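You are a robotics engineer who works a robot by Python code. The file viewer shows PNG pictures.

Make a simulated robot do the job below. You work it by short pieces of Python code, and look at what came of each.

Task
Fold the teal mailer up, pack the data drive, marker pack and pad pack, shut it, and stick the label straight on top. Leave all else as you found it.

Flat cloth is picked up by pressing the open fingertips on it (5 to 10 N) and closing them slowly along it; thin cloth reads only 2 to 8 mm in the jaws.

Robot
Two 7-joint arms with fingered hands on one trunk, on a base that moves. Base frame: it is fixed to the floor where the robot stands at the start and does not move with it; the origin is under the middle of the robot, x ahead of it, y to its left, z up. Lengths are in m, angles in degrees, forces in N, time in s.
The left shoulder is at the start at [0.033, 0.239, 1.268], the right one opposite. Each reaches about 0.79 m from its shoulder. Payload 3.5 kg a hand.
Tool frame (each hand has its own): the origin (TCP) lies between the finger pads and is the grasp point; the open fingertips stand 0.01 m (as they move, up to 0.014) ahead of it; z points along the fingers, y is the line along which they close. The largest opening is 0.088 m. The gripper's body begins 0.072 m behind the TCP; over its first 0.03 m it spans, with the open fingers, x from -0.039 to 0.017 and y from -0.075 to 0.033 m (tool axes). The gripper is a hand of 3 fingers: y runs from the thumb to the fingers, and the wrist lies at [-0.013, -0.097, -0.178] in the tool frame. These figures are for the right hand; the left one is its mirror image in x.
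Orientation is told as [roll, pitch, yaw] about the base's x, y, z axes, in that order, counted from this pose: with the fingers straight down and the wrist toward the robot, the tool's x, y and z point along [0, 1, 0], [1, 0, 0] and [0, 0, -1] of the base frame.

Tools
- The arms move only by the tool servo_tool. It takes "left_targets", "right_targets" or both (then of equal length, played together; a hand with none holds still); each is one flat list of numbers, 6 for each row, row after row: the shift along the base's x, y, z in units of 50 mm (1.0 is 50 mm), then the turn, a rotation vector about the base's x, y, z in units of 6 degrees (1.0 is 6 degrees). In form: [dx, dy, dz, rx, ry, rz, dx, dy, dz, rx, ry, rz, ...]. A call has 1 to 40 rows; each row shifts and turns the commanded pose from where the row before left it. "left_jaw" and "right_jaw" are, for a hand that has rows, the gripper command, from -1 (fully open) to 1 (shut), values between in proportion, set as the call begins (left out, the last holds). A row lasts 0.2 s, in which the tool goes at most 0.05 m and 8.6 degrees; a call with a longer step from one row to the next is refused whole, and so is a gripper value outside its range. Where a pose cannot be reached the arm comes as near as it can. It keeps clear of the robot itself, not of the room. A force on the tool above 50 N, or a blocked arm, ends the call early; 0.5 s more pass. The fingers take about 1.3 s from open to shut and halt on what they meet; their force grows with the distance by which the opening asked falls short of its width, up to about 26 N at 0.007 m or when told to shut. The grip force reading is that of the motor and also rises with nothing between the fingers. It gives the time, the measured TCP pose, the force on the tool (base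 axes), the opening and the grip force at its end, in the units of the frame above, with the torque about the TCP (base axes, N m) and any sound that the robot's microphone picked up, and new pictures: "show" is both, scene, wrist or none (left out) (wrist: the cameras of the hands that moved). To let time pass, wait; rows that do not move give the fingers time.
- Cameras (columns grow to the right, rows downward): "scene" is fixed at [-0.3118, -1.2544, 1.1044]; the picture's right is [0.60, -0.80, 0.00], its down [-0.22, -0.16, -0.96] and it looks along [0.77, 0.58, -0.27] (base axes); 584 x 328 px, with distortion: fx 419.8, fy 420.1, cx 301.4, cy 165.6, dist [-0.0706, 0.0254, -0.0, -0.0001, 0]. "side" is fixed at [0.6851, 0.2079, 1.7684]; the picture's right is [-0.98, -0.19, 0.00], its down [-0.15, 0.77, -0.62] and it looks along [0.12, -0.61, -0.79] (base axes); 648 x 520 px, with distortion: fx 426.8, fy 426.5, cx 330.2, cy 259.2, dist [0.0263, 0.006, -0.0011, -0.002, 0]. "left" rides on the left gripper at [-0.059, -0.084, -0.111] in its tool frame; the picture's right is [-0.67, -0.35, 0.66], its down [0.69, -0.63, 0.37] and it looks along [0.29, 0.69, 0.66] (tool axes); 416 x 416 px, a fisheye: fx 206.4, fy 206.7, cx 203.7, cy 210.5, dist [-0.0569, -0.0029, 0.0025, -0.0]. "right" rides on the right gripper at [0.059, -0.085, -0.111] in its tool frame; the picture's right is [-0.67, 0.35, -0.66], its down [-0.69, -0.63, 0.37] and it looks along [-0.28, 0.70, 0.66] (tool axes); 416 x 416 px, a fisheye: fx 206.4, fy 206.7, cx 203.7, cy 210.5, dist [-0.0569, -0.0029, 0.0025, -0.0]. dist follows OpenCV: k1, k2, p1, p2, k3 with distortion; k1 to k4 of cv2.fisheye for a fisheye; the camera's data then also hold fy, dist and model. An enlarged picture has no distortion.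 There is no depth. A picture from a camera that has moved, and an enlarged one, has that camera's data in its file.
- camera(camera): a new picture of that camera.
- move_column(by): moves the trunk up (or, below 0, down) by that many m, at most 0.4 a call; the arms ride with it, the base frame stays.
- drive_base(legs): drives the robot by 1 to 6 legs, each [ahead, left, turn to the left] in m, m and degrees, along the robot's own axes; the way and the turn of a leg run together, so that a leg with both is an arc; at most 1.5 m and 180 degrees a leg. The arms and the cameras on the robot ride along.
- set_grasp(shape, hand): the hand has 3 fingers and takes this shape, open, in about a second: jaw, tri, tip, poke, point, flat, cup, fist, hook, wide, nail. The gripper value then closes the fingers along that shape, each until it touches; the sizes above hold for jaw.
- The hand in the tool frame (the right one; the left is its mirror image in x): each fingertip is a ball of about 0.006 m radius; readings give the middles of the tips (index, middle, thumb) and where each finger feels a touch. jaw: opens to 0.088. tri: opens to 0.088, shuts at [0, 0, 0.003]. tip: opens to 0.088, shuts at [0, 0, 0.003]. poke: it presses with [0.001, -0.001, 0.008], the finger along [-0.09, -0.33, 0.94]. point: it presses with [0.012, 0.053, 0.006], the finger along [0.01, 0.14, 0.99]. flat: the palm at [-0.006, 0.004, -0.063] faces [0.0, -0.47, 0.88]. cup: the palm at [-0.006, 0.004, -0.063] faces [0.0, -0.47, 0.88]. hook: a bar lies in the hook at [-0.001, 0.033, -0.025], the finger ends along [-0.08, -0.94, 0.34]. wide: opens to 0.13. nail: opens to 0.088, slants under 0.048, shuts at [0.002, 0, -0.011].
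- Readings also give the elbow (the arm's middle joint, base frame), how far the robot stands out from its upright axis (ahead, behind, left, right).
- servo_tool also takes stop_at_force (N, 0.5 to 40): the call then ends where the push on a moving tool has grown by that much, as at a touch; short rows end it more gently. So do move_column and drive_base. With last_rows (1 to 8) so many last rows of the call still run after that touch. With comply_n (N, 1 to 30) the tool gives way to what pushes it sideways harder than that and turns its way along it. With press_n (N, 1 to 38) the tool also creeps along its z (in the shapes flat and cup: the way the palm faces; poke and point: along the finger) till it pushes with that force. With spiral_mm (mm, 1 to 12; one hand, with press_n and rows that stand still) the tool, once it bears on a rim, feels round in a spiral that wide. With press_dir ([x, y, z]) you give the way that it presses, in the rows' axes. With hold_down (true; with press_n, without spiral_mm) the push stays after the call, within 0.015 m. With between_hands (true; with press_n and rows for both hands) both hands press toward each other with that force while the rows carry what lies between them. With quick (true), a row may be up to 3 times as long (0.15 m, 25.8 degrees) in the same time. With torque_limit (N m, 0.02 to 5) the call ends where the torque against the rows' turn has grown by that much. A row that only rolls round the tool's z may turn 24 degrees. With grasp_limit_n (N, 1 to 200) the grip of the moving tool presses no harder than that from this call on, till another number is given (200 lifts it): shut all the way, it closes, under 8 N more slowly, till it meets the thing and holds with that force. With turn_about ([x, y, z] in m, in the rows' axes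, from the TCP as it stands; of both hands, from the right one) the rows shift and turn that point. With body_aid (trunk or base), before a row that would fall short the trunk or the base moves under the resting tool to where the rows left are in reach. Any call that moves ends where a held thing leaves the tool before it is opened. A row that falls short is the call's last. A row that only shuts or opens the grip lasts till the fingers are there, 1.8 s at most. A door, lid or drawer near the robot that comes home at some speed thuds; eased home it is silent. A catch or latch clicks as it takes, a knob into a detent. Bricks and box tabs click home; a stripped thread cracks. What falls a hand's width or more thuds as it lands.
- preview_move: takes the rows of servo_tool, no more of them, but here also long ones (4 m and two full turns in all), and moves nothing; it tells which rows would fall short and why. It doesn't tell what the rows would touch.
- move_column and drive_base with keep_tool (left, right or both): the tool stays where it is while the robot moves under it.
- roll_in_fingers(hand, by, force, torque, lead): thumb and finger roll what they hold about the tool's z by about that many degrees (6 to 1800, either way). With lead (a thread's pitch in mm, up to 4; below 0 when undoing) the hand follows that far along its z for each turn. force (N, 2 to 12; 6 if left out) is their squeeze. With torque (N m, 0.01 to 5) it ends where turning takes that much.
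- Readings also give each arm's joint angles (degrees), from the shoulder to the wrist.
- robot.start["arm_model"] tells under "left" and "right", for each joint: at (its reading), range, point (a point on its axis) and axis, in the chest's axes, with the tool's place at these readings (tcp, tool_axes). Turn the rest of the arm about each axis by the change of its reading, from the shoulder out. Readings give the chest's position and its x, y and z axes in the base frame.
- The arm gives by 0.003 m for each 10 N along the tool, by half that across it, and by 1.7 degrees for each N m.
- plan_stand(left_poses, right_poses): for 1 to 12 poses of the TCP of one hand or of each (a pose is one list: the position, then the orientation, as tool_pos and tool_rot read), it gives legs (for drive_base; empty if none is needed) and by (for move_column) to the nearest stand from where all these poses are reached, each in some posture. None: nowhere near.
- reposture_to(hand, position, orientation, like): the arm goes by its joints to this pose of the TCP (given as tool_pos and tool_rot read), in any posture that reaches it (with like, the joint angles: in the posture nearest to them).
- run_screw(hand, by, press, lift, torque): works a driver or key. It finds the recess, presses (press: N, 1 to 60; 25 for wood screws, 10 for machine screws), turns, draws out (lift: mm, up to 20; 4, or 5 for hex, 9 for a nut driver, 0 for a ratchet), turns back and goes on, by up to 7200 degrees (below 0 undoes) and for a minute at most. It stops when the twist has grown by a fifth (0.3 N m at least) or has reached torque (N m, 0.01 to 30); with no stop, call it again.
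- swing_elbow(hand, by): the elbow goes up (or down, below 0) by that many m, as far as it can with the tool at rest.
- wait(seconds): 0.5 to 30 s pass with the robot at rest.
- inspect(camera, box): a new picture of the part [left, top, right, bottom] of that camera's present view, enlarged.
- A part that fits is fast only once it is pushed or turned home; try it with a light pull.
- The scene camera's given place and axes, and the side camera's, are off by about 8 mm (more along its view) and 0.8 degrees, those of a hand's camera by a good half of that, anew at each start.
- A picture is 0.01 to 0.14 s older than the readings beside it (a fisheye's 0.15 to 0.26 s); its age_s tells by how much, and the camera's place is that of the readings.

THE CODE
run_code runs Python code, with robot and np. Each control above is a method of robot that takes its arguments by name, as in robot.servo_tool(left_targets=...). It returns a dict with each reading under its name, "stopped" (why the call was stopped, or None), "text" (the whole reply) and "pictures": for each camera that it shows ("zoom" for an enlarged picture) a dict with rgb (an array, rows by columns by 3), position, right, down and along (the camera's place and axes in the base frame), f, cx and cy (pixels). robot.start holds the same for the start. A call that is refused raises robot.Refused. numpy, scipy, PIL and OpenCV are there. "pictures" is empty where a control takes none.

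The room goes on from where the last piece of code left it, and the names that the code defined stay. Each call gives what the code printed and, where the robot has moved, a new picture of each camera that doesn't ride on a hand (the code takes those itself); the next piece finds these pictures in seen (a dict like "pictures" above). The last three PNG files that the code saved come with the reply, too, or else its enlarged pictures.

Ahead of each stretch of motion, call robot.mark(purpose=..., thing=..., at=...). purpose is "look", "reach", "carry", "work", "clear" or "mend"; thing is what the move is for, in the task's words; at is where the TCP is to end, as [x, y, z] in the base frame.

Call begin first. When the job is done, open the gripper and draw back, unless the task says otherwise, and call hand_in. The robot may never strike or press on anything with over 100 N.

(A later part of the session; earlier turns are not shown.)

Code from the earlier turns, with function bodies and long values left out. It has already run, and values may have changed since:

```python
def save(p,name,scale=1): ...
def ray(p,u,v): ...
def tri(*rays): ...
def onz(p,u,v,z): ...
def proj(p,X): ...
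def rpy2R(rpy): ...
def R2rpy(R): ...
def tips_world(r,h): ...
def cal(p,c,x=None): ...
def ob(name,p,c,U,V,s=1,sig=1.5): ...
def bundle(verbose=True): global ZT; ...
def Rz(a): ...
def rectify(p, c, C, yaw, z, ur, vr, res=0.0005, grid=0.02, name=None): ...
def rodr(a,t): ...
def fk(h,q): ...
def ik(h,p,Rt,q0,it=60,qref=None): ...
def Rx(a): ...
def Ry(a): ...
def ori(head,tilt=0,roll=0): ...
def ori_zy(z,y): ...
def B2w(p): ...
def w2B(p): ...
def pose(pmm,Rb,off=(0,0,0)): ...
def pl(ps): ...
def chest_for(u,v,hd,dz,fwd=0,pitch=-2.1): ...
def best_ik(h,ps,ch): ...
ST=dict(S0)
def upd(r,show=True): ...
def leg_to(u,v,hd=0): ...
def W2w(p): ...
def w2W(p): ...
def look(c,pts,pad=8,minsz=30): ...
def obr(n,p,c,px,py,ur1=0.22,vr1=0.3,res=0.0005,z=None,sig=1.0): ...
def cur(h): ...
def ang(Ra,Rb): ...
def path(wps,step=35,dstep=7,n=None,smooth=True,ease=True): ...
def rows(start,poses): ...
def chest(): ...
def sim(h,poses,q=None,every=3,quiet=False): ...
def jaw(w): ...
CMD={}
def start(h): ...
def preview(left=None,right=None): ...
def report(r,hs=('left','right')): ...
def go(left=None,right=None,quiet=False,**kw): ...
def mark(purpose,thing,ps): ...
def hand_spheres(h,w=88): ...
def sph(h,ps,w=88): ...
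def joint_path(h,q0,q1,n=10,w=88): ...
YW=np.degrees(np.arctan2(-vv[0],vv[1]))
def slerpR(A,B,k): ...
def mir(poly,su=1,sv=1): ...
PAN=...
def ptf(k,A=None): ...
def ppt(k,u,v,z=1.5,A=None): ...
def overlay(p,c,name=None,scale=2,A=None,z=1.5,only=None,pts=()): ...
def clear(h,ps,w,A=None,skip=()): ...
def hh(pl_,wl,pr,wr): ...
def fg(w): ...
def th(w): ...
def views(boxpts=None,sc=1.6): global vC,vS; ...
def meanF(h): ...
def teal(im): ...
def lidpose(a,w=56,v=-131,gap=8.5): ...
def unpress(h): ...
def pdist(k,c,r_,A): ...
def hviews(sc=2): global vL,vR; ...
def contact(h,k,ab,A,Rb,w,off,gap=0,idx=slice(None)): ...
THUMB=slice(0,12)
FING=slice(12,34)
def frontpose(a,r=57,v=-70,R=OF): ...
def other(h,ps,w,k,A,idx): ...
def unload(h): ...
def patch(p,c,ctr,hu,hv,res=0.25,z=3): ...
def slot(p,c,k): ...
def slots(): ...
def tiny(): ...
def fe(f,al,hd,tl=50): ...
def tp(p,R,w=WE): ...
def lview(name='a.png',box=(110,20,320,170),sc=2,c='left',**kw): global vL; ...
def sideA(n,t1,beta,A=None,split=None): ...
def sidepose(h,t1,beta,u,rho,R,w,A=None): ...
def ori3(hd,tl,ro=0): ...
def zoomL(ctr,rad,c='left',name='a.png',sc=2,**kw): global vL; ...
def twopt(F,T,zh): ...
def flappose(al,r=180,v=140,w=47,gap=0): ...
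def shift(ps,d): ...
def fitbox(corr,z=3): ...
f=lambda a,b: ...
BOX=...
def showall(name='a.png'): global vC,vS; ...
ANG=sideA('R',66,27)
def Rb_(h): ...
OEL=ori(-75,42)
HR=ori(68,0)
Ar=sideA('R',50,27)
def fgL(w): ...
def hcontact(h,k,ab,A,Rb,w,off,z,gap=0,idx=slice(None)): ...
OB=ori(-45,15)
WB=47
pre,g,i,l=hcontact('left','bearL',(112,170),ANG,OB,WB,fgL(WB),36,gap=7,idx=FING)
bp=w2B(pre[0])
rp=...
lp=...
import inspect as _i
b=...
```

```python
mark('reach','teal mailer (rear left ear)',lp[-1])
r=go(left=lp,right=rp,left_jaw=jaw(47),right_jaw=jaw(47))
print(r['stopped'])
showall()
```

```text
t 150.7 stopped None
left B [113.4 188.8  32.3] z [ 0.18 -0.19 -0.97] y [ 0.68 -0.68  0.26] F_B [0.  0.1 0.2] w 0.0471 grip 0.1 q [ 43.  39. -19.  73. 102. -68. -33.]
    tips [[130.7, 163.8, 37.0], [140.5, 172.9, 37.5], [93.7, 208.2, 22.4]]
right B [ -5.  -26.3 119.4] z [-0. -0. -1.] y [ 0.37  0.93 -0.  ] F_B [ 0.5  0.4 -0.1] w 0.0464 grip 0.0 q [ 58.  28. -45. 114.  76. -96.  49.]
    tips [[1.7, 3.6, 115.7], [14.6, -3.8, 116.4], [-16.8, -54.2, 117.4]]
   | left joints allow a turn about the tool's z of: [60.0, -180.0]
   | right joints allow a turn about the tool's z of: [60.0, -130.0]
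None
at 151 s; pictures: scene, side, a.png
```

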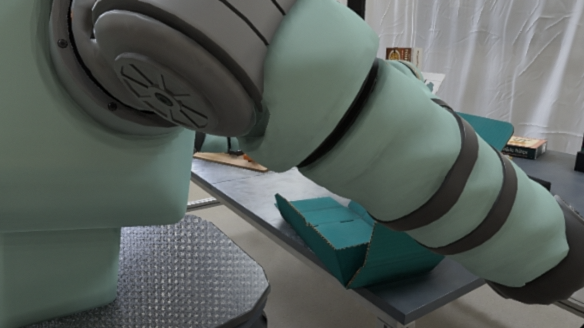

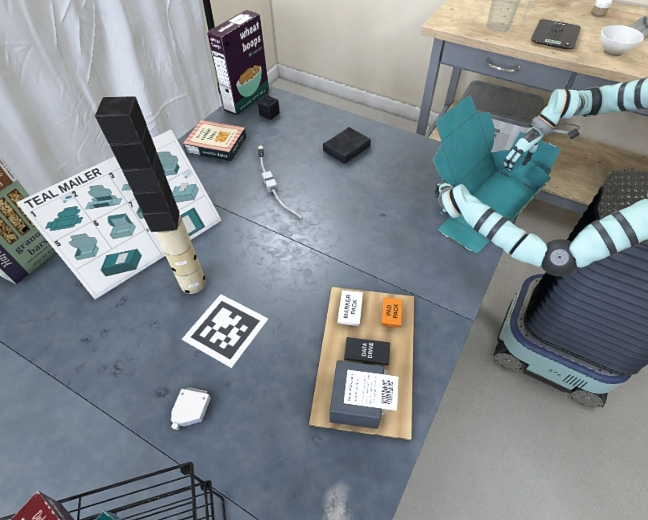

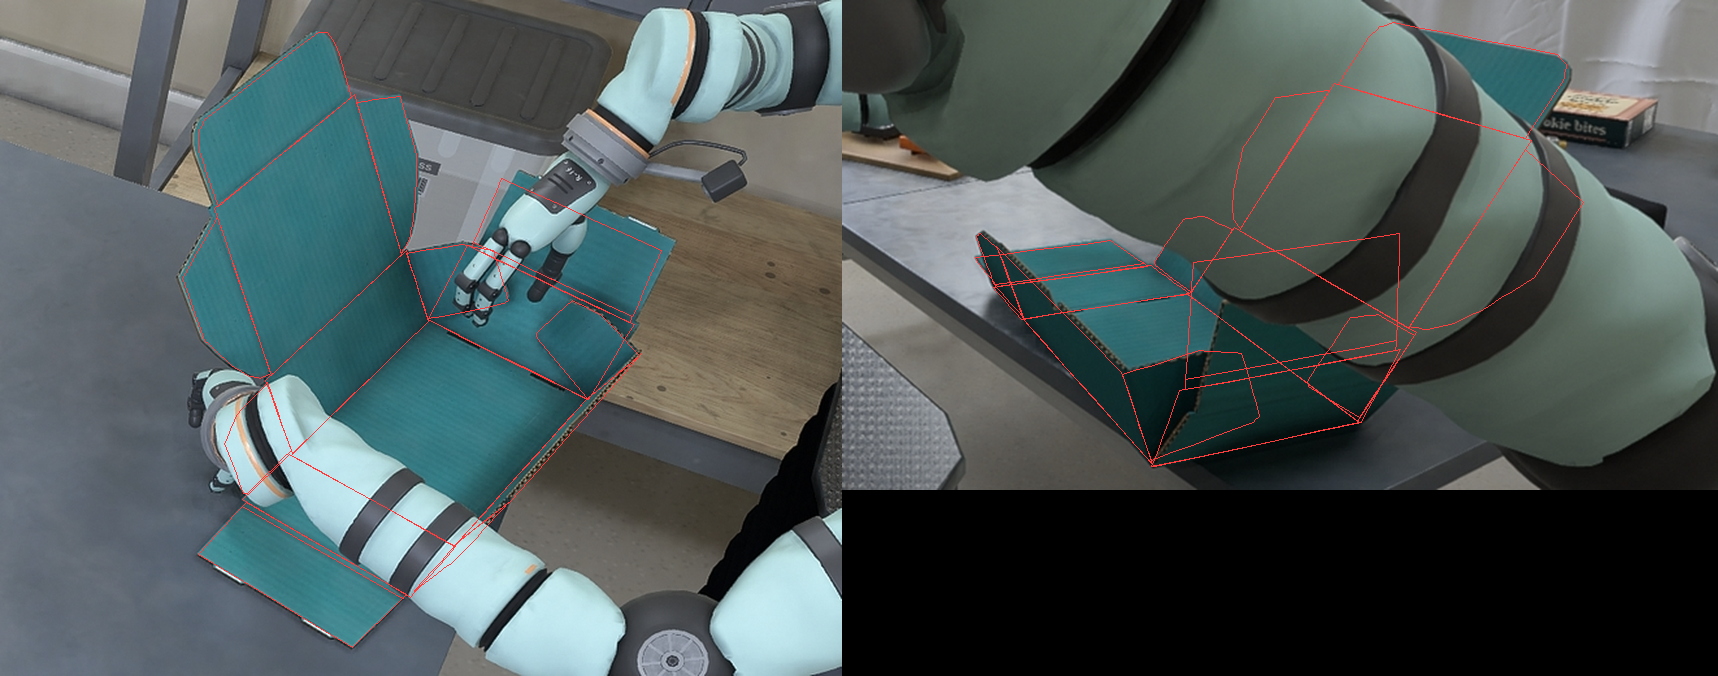

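```python
p0=CMD['left']
e1=pose((112-68,189+5,31),ori(-45+10,15))
lp=path([p0,e1],step=12,dstep=3)
print(len(lp))
preview(left=lp)
mark('mend','teal mailer (turn it square again)',e1)
r=go(left=lp)
print(r['stopped'])
showall()
```

```text
Traceback (most recent call last):
  File "code67", line 2, in <module>
    p0=CMD['left']
       ~~~^^^^^^^^
KeyError: 'left'
at 151 s; pictures: none, as the robot has not moved
```

```python
print(CMD.keys(), type(ST), ST.keys())
import dis
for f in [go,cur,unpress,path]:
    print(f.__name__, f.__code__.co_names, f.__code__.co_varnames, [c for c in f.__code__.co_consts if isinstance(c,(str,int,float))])
print(cur('left'))
```

```text
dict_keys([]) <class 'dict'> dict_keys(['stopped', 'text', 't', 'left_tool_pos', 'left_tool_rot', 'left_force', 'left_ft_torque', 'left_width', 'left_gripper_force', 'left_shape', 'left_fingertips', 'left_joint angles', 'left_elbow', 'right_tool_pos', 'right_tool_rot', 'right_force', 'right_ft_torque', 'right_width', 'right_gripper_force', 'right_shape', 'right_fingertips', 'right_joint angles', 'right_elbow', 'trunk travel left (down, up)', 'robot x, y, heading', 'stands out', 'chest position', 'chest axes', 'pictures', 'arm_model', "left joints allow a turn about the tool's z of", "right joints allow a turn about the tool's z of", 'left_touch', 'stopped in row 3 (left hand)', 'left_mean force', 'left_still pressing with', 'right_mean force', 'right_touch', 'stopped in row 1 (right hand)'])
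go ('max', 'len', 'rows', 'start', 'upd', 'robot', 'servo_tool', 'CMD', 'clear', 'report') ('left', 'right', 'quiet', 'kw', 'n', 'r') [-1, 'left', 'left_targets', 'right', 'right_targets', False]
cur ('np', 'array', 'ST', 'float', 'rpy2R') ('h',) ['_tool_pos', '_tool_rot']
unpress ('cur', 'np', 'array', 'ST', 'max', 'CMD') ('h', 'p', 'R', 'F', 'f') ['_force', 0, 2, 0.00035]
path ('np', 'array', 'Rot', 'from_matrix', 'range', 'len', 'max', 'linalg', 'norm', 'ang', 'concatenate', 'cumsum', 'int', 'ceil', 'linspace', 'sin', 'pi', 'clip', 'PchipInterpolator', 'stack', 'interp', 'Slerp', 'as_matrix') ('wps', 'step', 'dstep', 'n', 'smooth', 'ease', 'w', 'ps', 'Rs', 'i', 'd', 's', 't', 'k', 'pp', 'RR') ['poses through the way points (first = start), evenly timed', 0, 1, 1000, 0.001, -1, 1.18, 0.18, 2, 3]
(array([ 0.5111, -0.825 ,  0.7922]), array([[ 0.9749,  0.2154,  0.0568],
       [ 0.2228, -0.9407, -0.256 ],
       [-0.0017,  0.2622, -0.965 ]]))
at 151 s; pictures: none, as the robot has not moved
```

```python
p0=cur('left')
e1=pose((112-68,189+5,31),ori(-45+10,15))
lp=path([p0,e1],step=12,dstep=3)
print(len(lp))
preview(left=lp)
mark('mend','teal mailer (turn it square again)',e1)
r=go(left=lp)
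print(r['stopped'])
showall()
```

```text
8
every row is in reach
left fingertips at the last pose, as now bent (base frame): [[0.461, -0.813, 0.795], [0.474, -0.807, 0.795], [0.443, -0.758, 0.779]]
t 153.3 stopped None
left B [ 43.8 193.9  29.9] z [ 0.21 -0.15 -0.97] y [ 0.79 -0.55  0.26] F_B [ 0.2  0.1 -0.4] w 0.047 grip 0.1 q [ 27.  47. -17.  97.  88. -58. -14.]
    tips [[65.2, 173.3, 34.4], [73.3, 183.0, 35.0], [20.9, 209.6, 20.1]]
right B [ -5.2 -26.1 119.4] z [-0. -0. -1.] y [ 0.37  0.93 -0.  ] F_B [-0.6 -0.4  0.1] w 0.0464 grip 0.0 q [ 58.  28. -45. 114.  76. -96.  49.]
    tips [[1.5, 3.9, 115.7], [14.5, -3.5, 116.4], [-17.0, -53.9, 117.4]]
   | left joints allow a turn about the tool's z of: [220.0, -140.0]
None
at 153 s; pictures: scene, side, a.png
```

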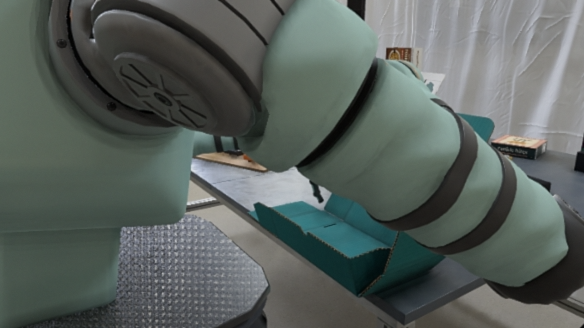

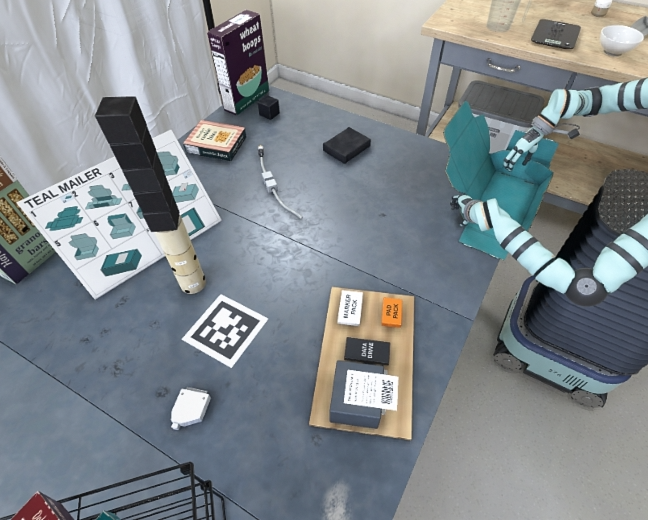

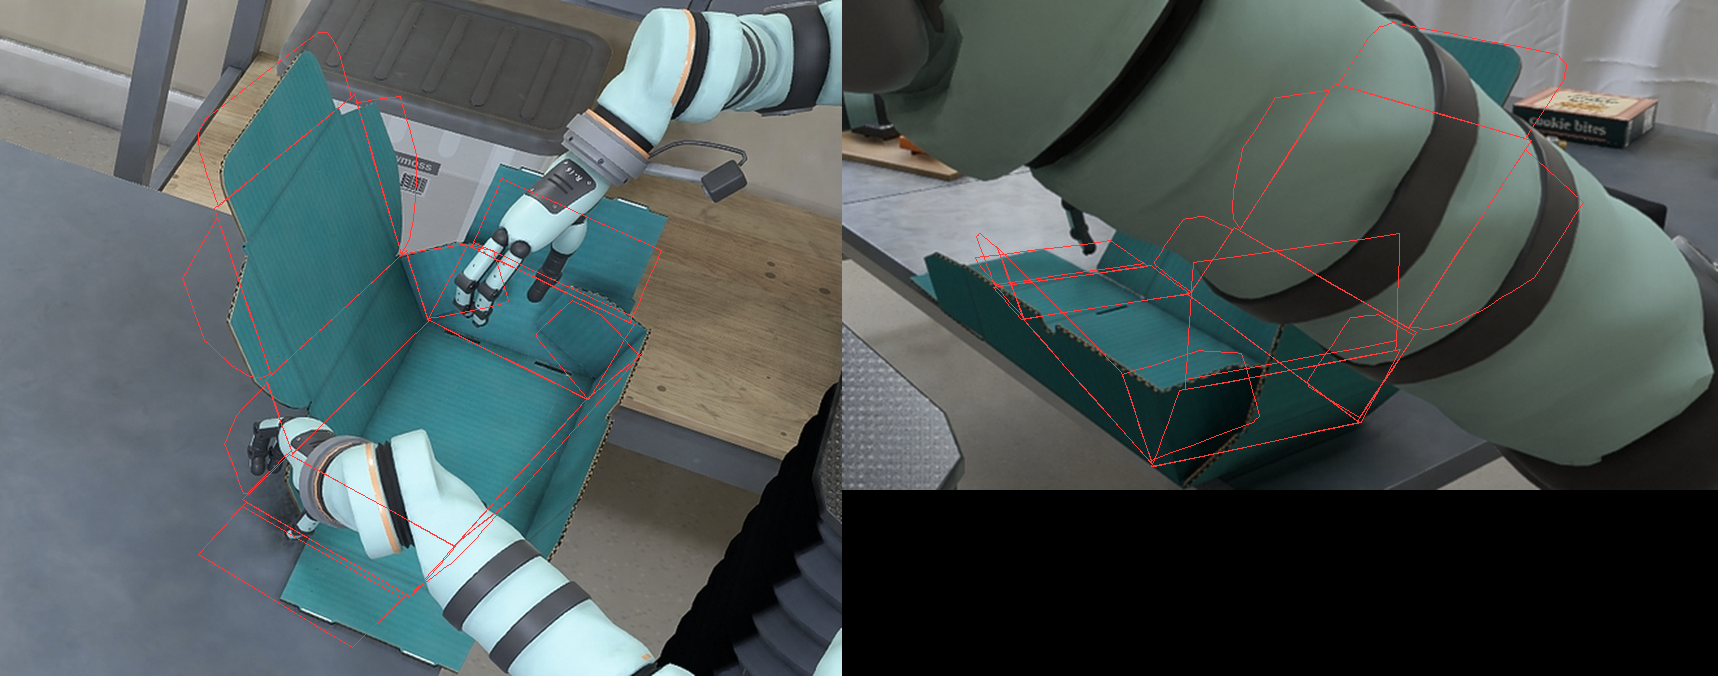

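```python
z=robot.inspect(camera='side',box=[450,140,570,270])['pictures']['zoom']
print(z['rgb'].shape)
from PIL import Image
im=Image.fromarray(z['rgb']); s=900/im.size[1]; print(s)
im.resize((int(im.size[0]*s),900),Image.LANCZOS).save('a.png')
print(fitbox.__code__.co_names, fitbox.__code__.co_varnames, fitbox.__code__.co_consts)
print(PAN['inL'], PAN['outL'], PAN['bearL'], PAN['fearL'])
```

```text
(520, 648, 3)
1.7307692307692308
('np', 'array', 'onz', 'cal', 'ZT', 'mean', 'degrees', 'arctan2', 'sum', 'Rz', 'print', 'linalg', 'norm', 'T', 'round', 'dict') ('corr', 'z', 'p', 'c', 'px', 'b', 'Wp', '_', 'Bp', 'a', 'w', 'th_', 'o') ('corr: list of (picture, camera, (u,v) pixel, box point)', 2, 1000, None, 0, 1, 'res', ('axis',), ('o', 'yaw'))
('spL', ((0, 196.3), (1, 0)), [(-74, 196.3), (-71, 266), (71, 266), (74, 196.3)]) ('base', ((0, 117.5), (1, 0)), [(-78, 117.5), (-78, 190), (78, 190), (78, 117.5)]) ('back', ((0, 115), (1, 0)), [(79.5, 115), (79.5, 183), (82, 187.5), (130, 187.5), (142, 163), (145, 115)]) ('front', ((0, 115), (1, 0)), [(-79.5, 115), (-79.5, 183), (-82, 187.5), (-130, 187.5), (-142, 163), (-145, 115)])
at 153 s; pictures: a.png
```

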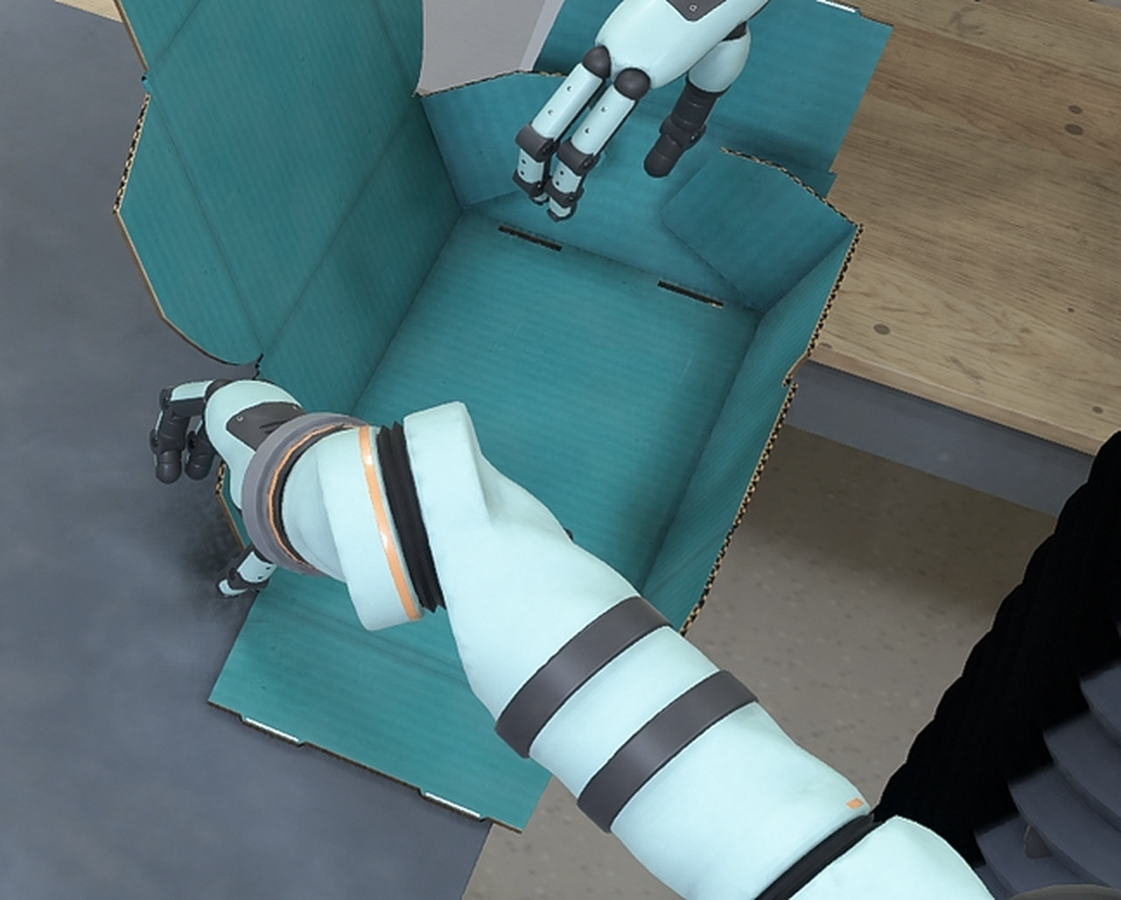

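```python
s=900/520
cc=[((530,237),(41,-112)),((690,294),(-41,-112)),((209,700),(71,266)),((523,828),(-71,266))]
nb=fitbox([(z,'side',(a[0]/s,a[1]/s),b) for a,b in cc])
print(nb, w2W(nb['o']), nb['yaw']-YW)
BOX.update(nb); ANG['outR']=50
for pt in [(-71,266,0),(-74,196,0),(-76,117,0),(-76,-117,0),(76,-117,0)]:
    print(pt,np.round(w2W(B2w(np.array(pt,float))),0))
print(w2B(cur('left')[0]), w2B(cur('right')[0]))
showall()
```

```text
Traceback (most recent call last):
  File "code71", line 4, in <module>
    nb=fitbox([(z,'side',(a[0]/s,a[1]/s),b) for a,b in cc])
  File "code62", line 4, in fitbox
    Wp=np.array([onz(cal(p,c),*px,ZT+b[2]/1000)[:2] for p,c,px,b in corr]); Bp=np.array([b[:2] for _,_,_,b in corr])/1000
                                     ~^^^
IndexError: tuple index out of range
at 153 s; pictures: none, as the robot has not moved
```

```python
nb=fitbox([(z,'side',(a[0]/s,a[1]/s),b+(3,)) for a,b in cc])
print(nb, w2W(nb['o']), nb['yaw']-YW)
BOX.update(nb); ANG['outR']=50
for pt in [(-71,266,0),(-74,196,0),(-76,117,0),(-76,-117,0),(76,-117,0)]:
    print(pt,np.round(w2W(B2w(np.array(pt,float))),0))
print(w2B(cur('left')[0]), w2B(cur('right')[0]))
showall()
```

```text
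res [1.1 0.3 1.2 0.3]
{'o': array([ 0.2909, -0.9269,  0.7599]), 'yaw': np.float64(-20.407333532141337)} [-78.0312 -52.1679   0.0198] -1.2591379269449092
(-71, 266, 0) [-143.  215.    0.]
(-74, 196, 0) [-148.  145.    0.]
(-76, 117, 0) [-151.   66.    0.]
(-76, -117, 0) [-157. -167.    0.]
(76, -117, 0) [  -5. -171.    0.]
[103.6965 191.2248  29.9   ] [ 11.5192 -14.4237 119.4   ]
at 153 s; pictures: a.png
```

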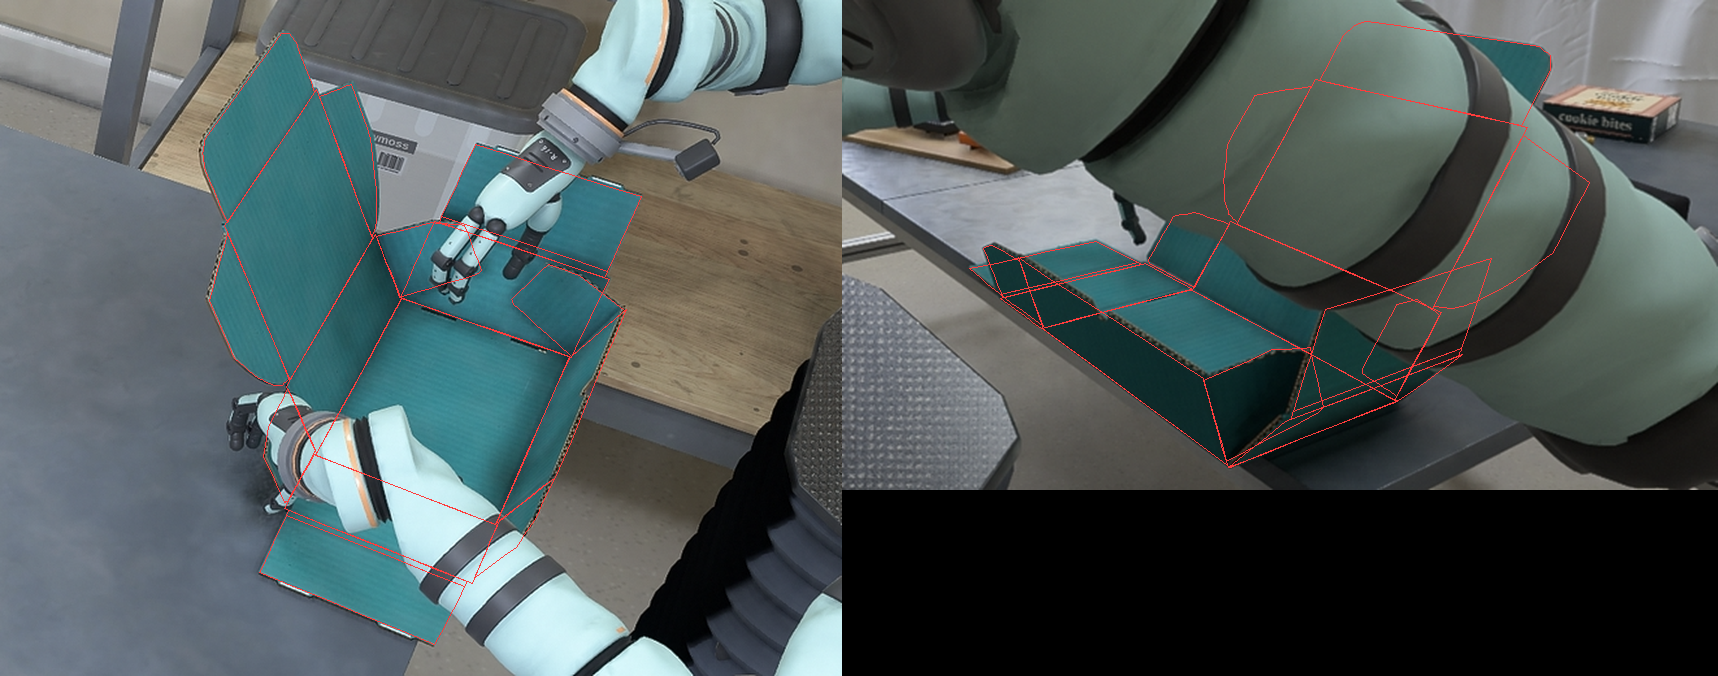

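```python
pL,RL=cur('left'); 
print(np.round(Rb_('left'),2))
b=w2B(pL)
e1=pose((b[0]-13.5,b[1]+1,31),ori(-45,15))
HR=ori(62,0)
e2=pose((-5,-27,40),HR)
lp=path([cur('left'),e1],n=5); rp=path([cur('right'),e2],n=5)
preview(left=lp,right=rp)
print(clear('right',e2,47))
mark('mend','teal mailer (turn it square again)',e1)
r=go(left=lp,right=rp)
print(r['stopped'])
z=robot.inspect(camera='side',box=[450,140,570,270])['pictures']['zoom']
Image.fromarray(z['rgb']).resize((int(648*s),900),Image.LANCZOS).save('a.png')
```

```text
[[ 0.73  0.67  0.18]
 [ 0.69 -0.7  -0.19]
 [-0.    0.26 -0.97]]
every row is in reach
left fingertips at the last pose, as now bent (base frame): [[0.449, -0.806, 0.796], [0.463, -0.801, 0.796], [0.43, -0.752, 0.78]]
right fingertips at the last pose, as now bent (base frame): [[0.295, -0.927, 0.798], [0.304, -0.938, 0.798], [0.254, -0.97, 0.799]]
{'base': (28, 12), 'table': (31, 12), 'inR': (54, 47)}
t 154.7 stopped None
left B [ 89.7 192.5  31.8] z [ 0.18 -0.19 -0.97] y [ 0.68 -0.68  0.26] F_B [0.  0.4 0.2] w 0.047 grip 0.0 q [ 24.  48. -16. 101.  86. -58. -10.]
    tips [[107.2, 168.6, 36.4], [116.8, 176.7, 36.9], [69.9, 211.9, 22.0]]
right B [ -6.7 -26.1  40.8] z [ 0. -0. -1.] y [ 0.47  0.88 -0.  ] F_B [ 1.   0.1 -0.3] w 0.0464 grip 0.0 q [ 48.  29. -49. 112.  67. -84.  34.]
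    tips [[3.0, 3.0, 37.0], [15.1, -5.7, 37.9], [-21.3, -52.6, 38.8]]
   | left joints allow a turn about the tool's z of: [230.0, -130.0]
   | right joints allow a turn about the tool's z of: [80.0, -260.0]
None
at 155 s; pictures: scene, side, a.png
```

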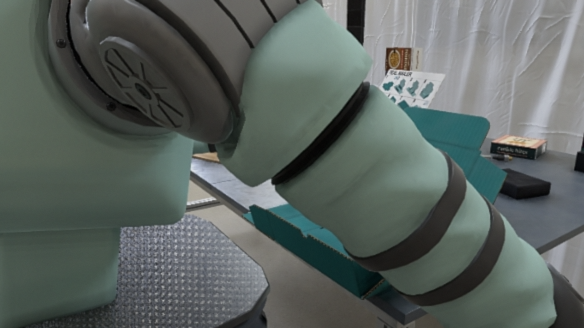

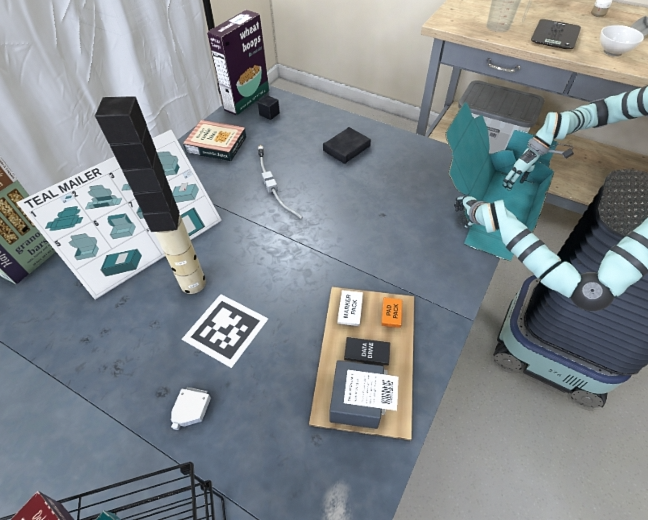

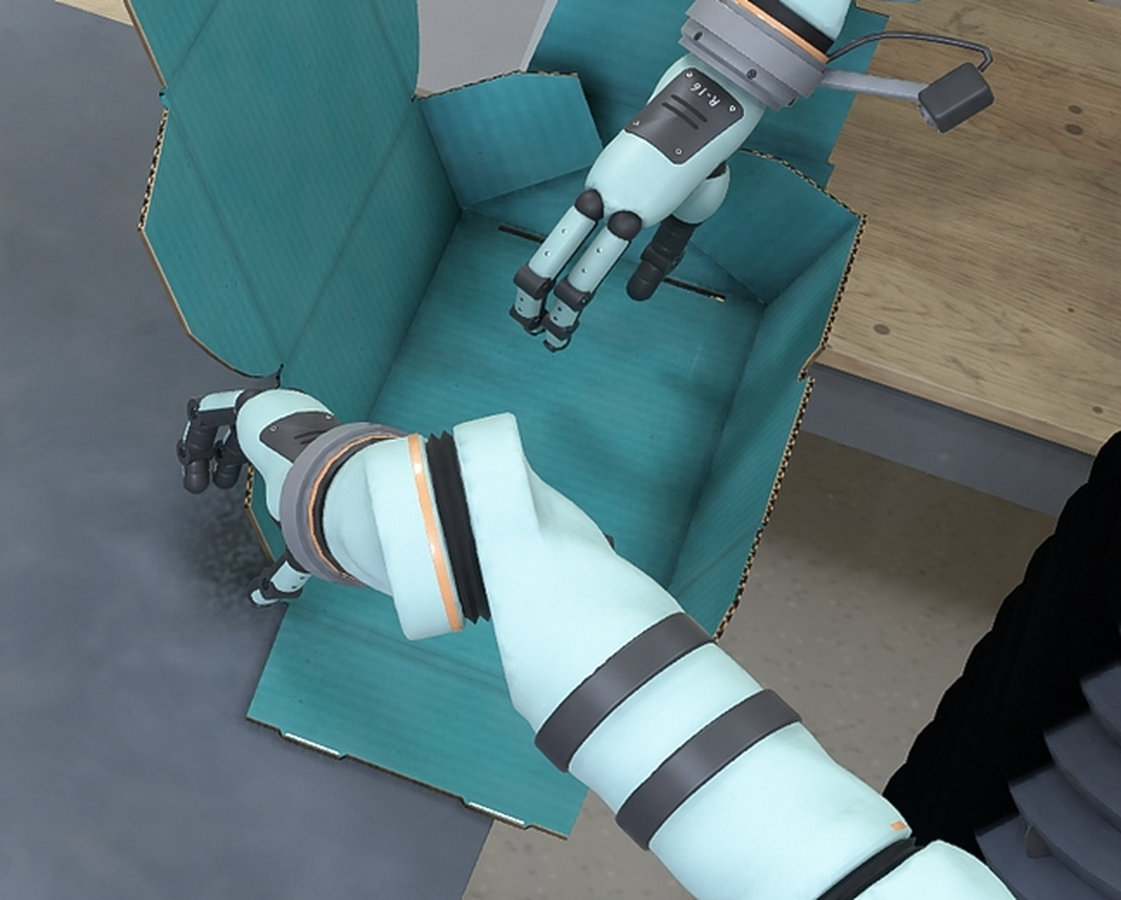

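```python
cc=[((499,227),(54,-112)),((725,298),(-54,-112)),((247,716),(71,266)),((568,836),(-71,266))]
nb=fitbox([(z,'side',(a[0]/s,a[1]/s),b+(3,)) for a,b in cc])
print(w2W(nb['o']), nb['yaw']-YW)
BOX.update(nb)
for pt in [(-71,266,0),(-74,196,0),(-76,117,0),(-76,-117,0),(76,-117,0)]:
    print(pt,np.round(w2W(B2w(np.array(pt,float))),0))
print(w2B(cur('left')[0]), w2B(cur('right')[0])); print(np.round(Rb_('left'),2)); print(np.round(Rb_('right'),2))
print(clear('left',cur('left'),47))
print(THUMB,FING)
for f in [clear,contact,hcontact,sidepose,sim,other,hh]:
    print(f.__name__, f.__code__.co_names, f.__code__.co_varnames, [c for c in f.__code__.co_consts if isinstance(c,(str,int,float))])
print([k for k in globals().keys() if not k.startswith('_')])
```

```text
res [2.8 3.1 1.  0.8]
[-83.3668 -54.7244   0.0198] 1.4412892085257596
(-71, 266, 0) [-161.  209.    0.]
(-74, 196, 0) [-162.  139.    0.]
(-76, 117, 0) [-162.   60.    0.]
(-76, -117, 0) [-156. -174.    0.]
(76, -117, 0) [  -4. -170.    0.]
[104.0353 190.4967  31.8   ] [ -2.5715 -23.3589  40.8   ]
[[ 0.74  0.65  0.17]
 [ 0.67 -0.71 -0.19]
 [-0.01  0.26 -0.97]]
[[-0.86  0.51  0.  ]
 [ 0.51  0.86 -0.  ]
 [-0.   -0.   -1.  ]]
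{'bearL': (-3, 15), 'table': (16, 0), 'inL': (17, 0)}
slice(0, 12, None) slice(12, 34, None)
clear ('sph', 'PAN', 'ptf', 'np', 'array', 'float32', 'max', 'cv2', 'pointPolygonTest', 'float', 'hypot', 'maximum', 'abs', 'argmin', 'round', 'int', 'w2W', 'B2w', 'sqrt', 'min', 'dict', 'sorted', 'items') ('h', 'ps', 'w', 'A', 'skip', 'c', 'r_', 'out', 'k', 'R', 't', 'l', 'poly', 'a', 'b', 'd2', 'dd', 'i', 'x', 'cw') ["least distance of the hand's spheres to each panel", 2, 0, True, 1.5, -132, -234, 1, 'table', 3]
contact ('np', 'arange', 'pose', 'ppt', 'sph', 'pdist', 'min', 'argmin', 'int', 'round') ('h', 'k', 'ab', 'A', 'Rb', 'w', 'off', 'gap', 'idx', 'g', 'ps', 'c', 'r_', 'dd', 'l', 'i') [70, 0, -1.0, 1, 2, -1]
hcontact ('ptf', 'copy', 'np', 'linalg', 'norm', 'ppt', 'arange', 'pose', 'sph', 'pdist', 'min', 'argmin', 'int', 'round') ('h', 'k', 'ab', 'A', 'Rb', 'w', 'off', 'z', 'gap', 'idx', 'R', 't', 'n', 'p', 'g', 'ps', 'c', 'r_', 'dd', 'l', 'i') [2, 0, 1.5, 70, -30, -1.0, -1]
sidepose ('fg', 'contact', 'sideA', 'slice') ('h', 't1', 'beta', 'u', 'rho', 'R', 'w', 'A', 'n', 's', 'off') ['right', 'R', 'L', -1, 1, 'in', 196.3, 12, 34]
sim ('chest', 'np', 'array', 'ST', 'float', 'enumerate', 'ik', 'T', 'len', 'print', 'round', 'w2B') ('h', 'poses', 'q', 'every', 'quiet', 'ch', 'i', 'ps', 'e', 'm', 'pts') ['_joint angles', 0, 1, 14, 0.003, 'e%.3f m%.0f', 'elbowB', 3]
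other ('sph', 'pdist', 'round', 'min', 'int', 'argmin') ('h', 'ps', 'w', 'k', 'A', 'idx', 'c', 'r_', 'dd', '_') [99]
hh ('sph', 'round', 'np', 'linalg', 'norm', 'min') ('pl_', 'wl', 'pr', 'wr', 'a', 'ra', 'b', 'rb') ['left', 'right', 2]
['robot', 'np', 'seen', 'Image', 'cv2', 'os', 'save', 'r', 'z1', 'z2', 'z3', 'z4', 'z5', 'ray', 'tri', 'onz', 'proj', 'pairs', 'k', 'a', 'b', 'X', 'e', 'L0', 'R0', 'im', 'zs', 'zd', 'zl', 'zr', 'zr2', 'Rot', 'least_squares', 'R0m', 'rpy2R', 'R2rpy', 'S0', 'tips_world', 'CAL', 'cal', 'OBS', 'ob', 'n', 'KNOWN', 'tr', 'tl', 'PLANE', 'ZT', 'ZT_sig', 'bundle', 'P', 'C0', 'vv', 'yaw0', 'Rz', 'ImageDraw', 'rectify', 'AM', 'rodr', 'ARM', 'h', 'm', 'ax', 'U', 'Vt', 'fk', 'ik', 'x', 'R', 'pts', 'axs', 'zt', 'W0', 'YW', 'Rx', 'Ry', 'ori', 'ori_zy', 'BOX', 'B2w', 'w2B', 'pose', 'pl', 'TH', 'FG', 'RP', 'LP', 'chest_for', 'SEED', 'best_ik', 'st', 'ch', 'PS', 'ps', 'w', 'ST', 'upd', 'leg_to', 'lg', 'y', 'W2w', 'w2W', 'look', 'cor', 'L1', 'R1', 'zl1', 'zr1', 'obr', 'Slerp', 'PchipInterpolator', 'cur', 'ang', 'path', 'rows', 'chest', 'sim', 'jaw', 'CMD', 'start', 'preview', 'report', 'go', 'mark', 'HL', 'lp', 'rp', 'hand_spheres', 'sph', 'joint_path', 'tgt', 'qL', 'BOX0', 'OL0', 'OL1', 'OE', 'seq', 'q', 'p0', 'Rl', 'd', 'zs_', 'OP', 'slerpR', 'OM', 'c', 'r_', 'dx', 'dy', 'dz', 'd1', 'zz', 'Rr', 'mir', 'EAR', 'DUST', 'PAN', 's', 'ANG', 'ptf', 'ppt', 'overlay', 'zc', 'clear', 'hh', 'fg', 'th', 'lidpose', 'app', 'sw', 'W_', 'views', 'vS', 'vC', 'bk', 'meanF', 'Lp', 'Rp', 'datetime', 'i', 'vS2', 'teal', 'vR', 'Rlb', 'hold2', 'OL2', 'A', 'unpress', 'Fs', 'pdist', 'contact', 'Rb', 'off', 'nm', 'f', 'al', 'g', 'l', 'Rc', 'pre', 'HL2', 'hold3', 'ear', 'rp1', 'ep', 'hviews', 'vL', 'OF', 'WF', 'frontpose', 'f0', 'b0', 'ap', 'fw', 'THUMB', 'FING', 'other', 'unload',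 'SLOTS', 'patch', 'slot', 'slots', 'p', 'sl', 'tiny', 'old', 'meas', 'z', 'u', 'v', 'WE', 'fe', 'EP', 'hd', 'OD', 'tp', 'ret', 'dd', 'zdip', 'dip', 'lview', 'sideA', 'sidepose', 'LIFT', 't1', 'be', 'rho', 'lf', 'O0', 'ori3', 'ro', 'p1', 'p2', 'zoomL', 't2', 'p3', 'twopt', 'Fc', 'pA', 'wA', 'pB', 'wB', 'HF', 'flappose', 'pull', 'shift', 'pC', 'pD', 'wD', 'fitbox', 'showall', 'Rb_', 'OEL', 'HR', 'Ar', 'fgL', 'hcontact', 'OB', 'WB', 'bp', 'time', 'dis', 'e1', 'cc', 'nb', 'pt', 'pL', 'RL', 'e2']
at 155 s; pictures: none, as the robot has not moved
```

```python
print(fgL(47), th(47), fg(47))
def touch(h,k,ab,A,Rb,w,off,side=-1,gap=0,idx=slice(None),g0=70,g1=-10):
    for g in np.arange(g0,g1,-0.5):
        ps=pose(ppt(k,ab[0],ab[1],1.5+side*g,A),Rb,off)
        d=other(h,ps,w,k,A,idx)
        d=d[0] if isinstance(d,tuple) else d
        if d<=gap: break
    return ps,g
print(other('left',cur('left'),47,'bearL',ANG,FING))
for al in [0,15,30,50,70,90,110,130]:
    A=dict(ANG); A['bearL']=al
    for hd,tl,a,b in [(-45,15,112,170)]:
        ps,g=touch('left','bearL',(a,b),A,ori(hd,tl),47,fgL(47),idx=FING)
        print(al,hd,tl,np.round(w2B(ps[0])),g,other('left',ps,47,'bearL',A,FING),clear('left',ps,47,A,skip=('bearL',)),other('left',ps,47,'bearL',A,THUMB),hh(ps,47,pose((-3,-24,12),ori(60,0)),47))
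```

```text
(2, 29.8, 3) (0, -30.3, 2.5) (-2, 29.8, 3)
(18, 0)
0 -45 15 [130. 189. -14.] 67.5 (0, 34) {'table': (-7, 5), 'inL': (16, 8), 'spL': (26, 8)} (0, 34) 180
15 -45 15 [ 56. 185.  39.] -9.5 (30, 0) {'inL': (21, 0), 'spL': (22, 0), 'table': (24, 0)} (-3, 23) 143
30 -45 15 [ 46. 177.  46.] -9.5 (26, 0) {'spL': (28, 0), 'inL': (28, 0), 'outL': (29, 0)} (-4, 23) 134
50 -45 15 [ 36. 163.  54.] -9.5 (22, 0) {'outL': (35, 0), 'spL': (36, 0), 'inL': (37, 0)} (-4, 23) 119
70 -45 15 [ 31. 144.  58.] -9.5 (21, 0) {'outL': (39, 0), 'table': (42, 0), 'spL': (46, 0)} (-4, 23) 101
90 -45 15 [ 31. 125.  58.] -9.5 (24, 0) {'outL': (39, 0), 'table': (42, 0), 'back': (44, 23)} (-4, 27) 84
110 -45 15 [ 36. 107.  54.] -9.5 (27, 34) {'outL': (35, 0), 'base': (36, 0), 'back': (37, 23)} (-6, 27) 70
130 -45 15 [46. 92. 47.] -9.5 (30, 0) {'back': (25, 23), 'base': (28, 0), 'outL': (29, 0)} (-7, 27) 60
at 155 s; pictures: none, as the robot has not moved
```

```python
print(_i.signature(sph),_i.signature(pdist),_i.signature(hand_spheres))
c,r_=sph('left',pose((0,0,0),np.eye(3)),47)
for i in range(len(c)): print(i,np.round(c[i]),r_[i],end=' | ')
print()
c,r_=sph('left',cur('left'),47)
o=pdist(c,r_,'bearL',ANG); print(type(o),len(o)); print(np.round(o[0]))
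for al in [0,15,30,50,70,90,110,130]:
    A=dict(ANG); A['bearL']=al
    o=contact('left','bearL',(112,170),A,ori(-45,15),47,fgL(47),idx=FING)
    ps=o[0]
    print(al,np.round(w2B(ps[0])),o[1:],clear('left',ps,47,A,skip=('bearL',)),other('left',ps,47,'bearL',A,FING),hh(ps,47,pose((-3,-24,12),ori(60,0)),47))
```

```text
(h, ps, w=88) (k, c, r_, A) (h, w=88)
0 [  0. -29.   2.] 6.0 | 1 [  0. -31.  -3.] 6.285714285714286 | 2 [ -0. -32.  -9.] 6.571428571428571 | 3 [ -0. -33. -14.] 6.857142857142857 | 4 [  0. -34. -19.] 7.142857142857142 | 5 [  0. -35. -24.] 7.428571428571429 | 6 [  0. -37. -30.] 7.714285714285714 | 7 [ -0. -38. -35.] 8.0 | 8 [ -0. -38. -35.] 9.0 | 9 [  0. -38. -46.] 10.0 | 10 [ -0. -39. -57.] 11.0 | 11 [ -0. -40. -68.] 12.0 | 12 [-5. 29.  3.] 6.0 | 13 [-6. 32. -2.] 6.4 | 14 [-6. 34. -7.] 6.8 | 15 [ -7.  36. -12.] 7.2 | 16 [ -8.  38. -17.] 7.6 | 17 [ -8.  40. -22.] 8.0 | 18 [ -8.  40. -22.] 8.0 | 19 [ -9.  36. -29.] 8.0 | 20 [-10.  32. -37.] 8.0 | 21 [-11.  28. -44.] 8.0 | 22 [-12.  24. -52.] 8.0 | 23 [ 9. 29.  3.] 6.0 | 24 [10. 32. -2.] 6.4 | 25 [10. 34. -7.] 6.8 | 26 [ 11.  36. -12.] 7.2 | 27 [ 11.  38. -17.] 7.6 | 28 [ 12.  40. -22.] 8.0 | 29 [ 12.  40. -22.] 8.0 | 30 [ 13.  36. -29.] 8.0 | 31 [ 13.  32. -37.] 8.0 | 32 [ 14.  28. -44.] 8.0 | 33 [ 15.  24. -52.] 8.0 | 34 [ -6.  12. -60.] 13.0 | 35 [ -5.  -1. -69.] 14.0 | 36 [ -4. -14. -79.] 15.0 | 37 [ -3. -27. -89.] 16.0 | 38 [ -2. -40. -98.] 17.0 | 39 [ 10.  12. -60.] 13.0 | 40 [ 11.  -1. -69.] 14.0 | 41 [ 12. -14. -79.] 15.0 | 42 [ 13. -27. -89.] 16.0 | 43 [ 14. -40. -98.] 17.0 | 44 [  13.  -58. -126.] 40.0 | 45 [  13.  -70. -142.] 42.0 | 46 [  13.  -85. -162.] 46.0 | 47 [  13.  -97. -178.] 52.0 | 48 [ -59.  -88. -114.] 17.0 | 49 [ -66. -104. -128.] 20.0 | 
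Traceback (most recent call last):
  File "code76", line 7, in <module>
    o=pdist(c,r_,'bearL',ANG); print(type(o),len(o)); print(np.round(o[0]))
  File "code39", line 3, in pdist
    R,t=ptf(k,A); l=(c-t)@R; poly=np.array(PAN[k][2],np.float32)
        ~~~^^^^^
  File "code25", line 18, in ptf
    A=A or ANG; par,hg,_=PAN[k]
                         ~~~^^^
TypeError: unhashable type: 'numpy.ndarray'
at 155 s; pictures: none, as the robot has not moved
```

```python
def pd_(h,ps,w,k,A):
    c,r_=sph(h,ps,w); o=pdist(k,c,r_,A)
    return o[0] if isinstance(o,tuple) else o
print(np.round(pd_('left',cur('left'),47,'bearL',ANG)))
for al in [0,15,30,50,70,90,110,130]:
    A=dict(ANG); A['bearL']=al
    o=contact('left','bearL',(112,170),A,ori(-45,15),47,fgL(47),idx=FING)
    ps=o[0]
    print(al,np.round(w2B(ps[0])),o[1:],clear('left',ps,47,A,skip=('bearL',)),other('left',ps,47,'bearL',A,FING),hh(ps,47,pose((-3,-24,12),ori(60,0)),47))
```

```text
[ 18.  20.  23.  27.  30.  34.  37.  41.  40.  47.  54.  61.   7.   4.   0.  -3.  -2.   2.   2.   6.  13.  21.  29.  16.  13.  12.  13.  14.  16.  16.  19.
  24.  29.  35.  34.  44.  55.  68.  81.  36.  45.  56.  69.  82.  92. 110. 130. 144. 134. 153.]
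0 [122. 189.  -9.] (np.float64(57.0), 10, array([140., 174.])) {'table': (-7, 3), 'inL': (12, 8), 'spL': (22, 5)} (-4, 34) 176
15 [101. 200.   6.] (np.float64(47.0), 9, array([137., 182.])) {'table': (-6, 0), 'inL': (0, 2), 'spL': (19, 0)} (5, 34) 173
30 [ 80. 202.  21.] (np.float64(38.0), 8, array([135., 185.])) {'inL': (3, 0), 'table': (6, 0), 'spL': (21, 0)} (15, 34) 165
50 [ 57. 194.  38.] (np.float64(30.0), 7, array([133., 187.])) {'inL': (20, 0), 'table': (23, 0), 'spL': (25, 0)} (27, 34) 151
70 [ 40. 177.  51.] (np.float64(24.0), 5, array([131., 185.])) {'spL': (32, 0), 'inL': (32, 0), 'outL': (33, 0)} (35, 34) 133
90 [ 31. 153.  58.] (np.float64(17.0), 5, array([131., 190.])) {'outL': (39, 0), 'spL': (42, 0), 'table': (42, 0)} (41, 34) 109
110 [ 30. 126.  58.] (np.float64(10.0), 4, array([126., 189.])) {'outL': (40, 0), 'table': (43, 0), 'back': (44, 23)} (43, 34) 85
130 [ 37. 105.  53.] (np.float64(6.0), 0, array([109., 176.])) {'outL': (34, 0), 'base': (35, 0), 'back': (36, 23)} (46, 34) 69
at 155 s; pictures: none, as the robot has not moved
```

```python
HOLD=pose((-3,-24,12),ori(60,0))
BE=[]
for al,zz_,b_,hd in [(0,32,168,-46),(15,34,168,-46),(30,37,168,-46),(50,42,168,-48),(70,47,168,-50),(90,50,168,-52),(110,50,168,-54),(131,48,168,-56)]:
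    A=dict(ANG); A['bearL']=al
    o=hcontact('left','bearL',(112,b_),A,ori(hd,15),47,fgL(47),zz_,idx=FING)
    ps=o[0]; BE.append(ps)
    print(al,np.round(w2B(ps[0])),o[1:],clear('left',ps,47,A,skip=('bearL',)),other('left',ps,47,'bearL',A,FING),hh(ps,47,HOLD,47))
sim('left',BE,every=1)
```

```text
0 [106. 188.  27.] (np.float64(31.0), 4, array([146., 159.])) {'table': (12, 0), 'inL': (14, 0), 'spL': (17, 0)} (15, 0) 166
15 [ 96. 196.  29.] (np.float64(33.0), 5, array([146., 166.])) {'inL': (11, 0), 'table': (14, 0), 'spL': (20, 0)} (22, 34) 169
30 [ 80. 199.  32.] (np.float64(32.0), 7, array([141., 179.])) {'inL': (14, 0), 'table': (17, 0), 'spL': (24, 0)} (21, 34) 164
50 [ 60. 194.  37.] (np.float64(29.0), 7, array([133., 185.])) {'inL': (19, 0), 'table': (22, 0), 'spL': (25, 0)} (25, 34) 150
70 [ 43. 177.  42.] (np.float64(23.0), 5, array([124., 180.])) {'spL': (24, 0), 'inL': (24, 0), 'outL': (25, 0)} (30, 34) 129
90 [ 35. 155.  45.] (np.float64(18.0), 5, array([121., 182.])) {'outL': (27, 0), 'spL': (29, 0), 'table': (30, 0)} (35, 34) 106
110 [ 34. 132.  45.] (np.float64(13.0), 5, array([120., 184.])) {'outL': (27, 0), 'table': (30, 0), 'back': (35, 23)} (39, 34) 85
131 [ 41. 112.  43.] (np.float64(10.0), 11, array([107., 157.])) {'outL': (25, 0), 'table': (28, 0), 'base': (29, 0)} (45, 39) 69
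left 0 e0.000 m43 [ 24.  47. -17. 101.  82. -57.  -8.] elbowB [-243.  415.  154.]
left 1 e0.000 m41 [ 22.  48. -16. 103.  83. -56.  -8.] elbowB [-253.  424.  157.]
left 2 e0.000 m37 [ 19.  50. -15. 107.  83. -56.  -7.] elbowB [-267.  432.  160.]
left 3 e0.000 m33 [ 16.  51. -14. 111.  83. -56.  -6.] elbowB [-278.  439.  163.]
left 4 e0.000 m29 [ 16.  51. -15. 115.  82. -57.  -4.] elbowB [-282.  439.  162.]
left 5 e0.000 m27 [ 17.  50. -17. 117.  80. -58.  -1.] elbowB [-277.  434.  159.]
left 6 e0.000 m27 [ 20.  48. -20. 117.  78. -60.   0.] elbowB [-264.  424.  153.]
left 7 e0.000 m29 [ 23.  46. -23. 115.  78. -60.   0.] elbowB [-248.  412.  148.]
at 155 s; pictures: none, as the robot has not moved
```

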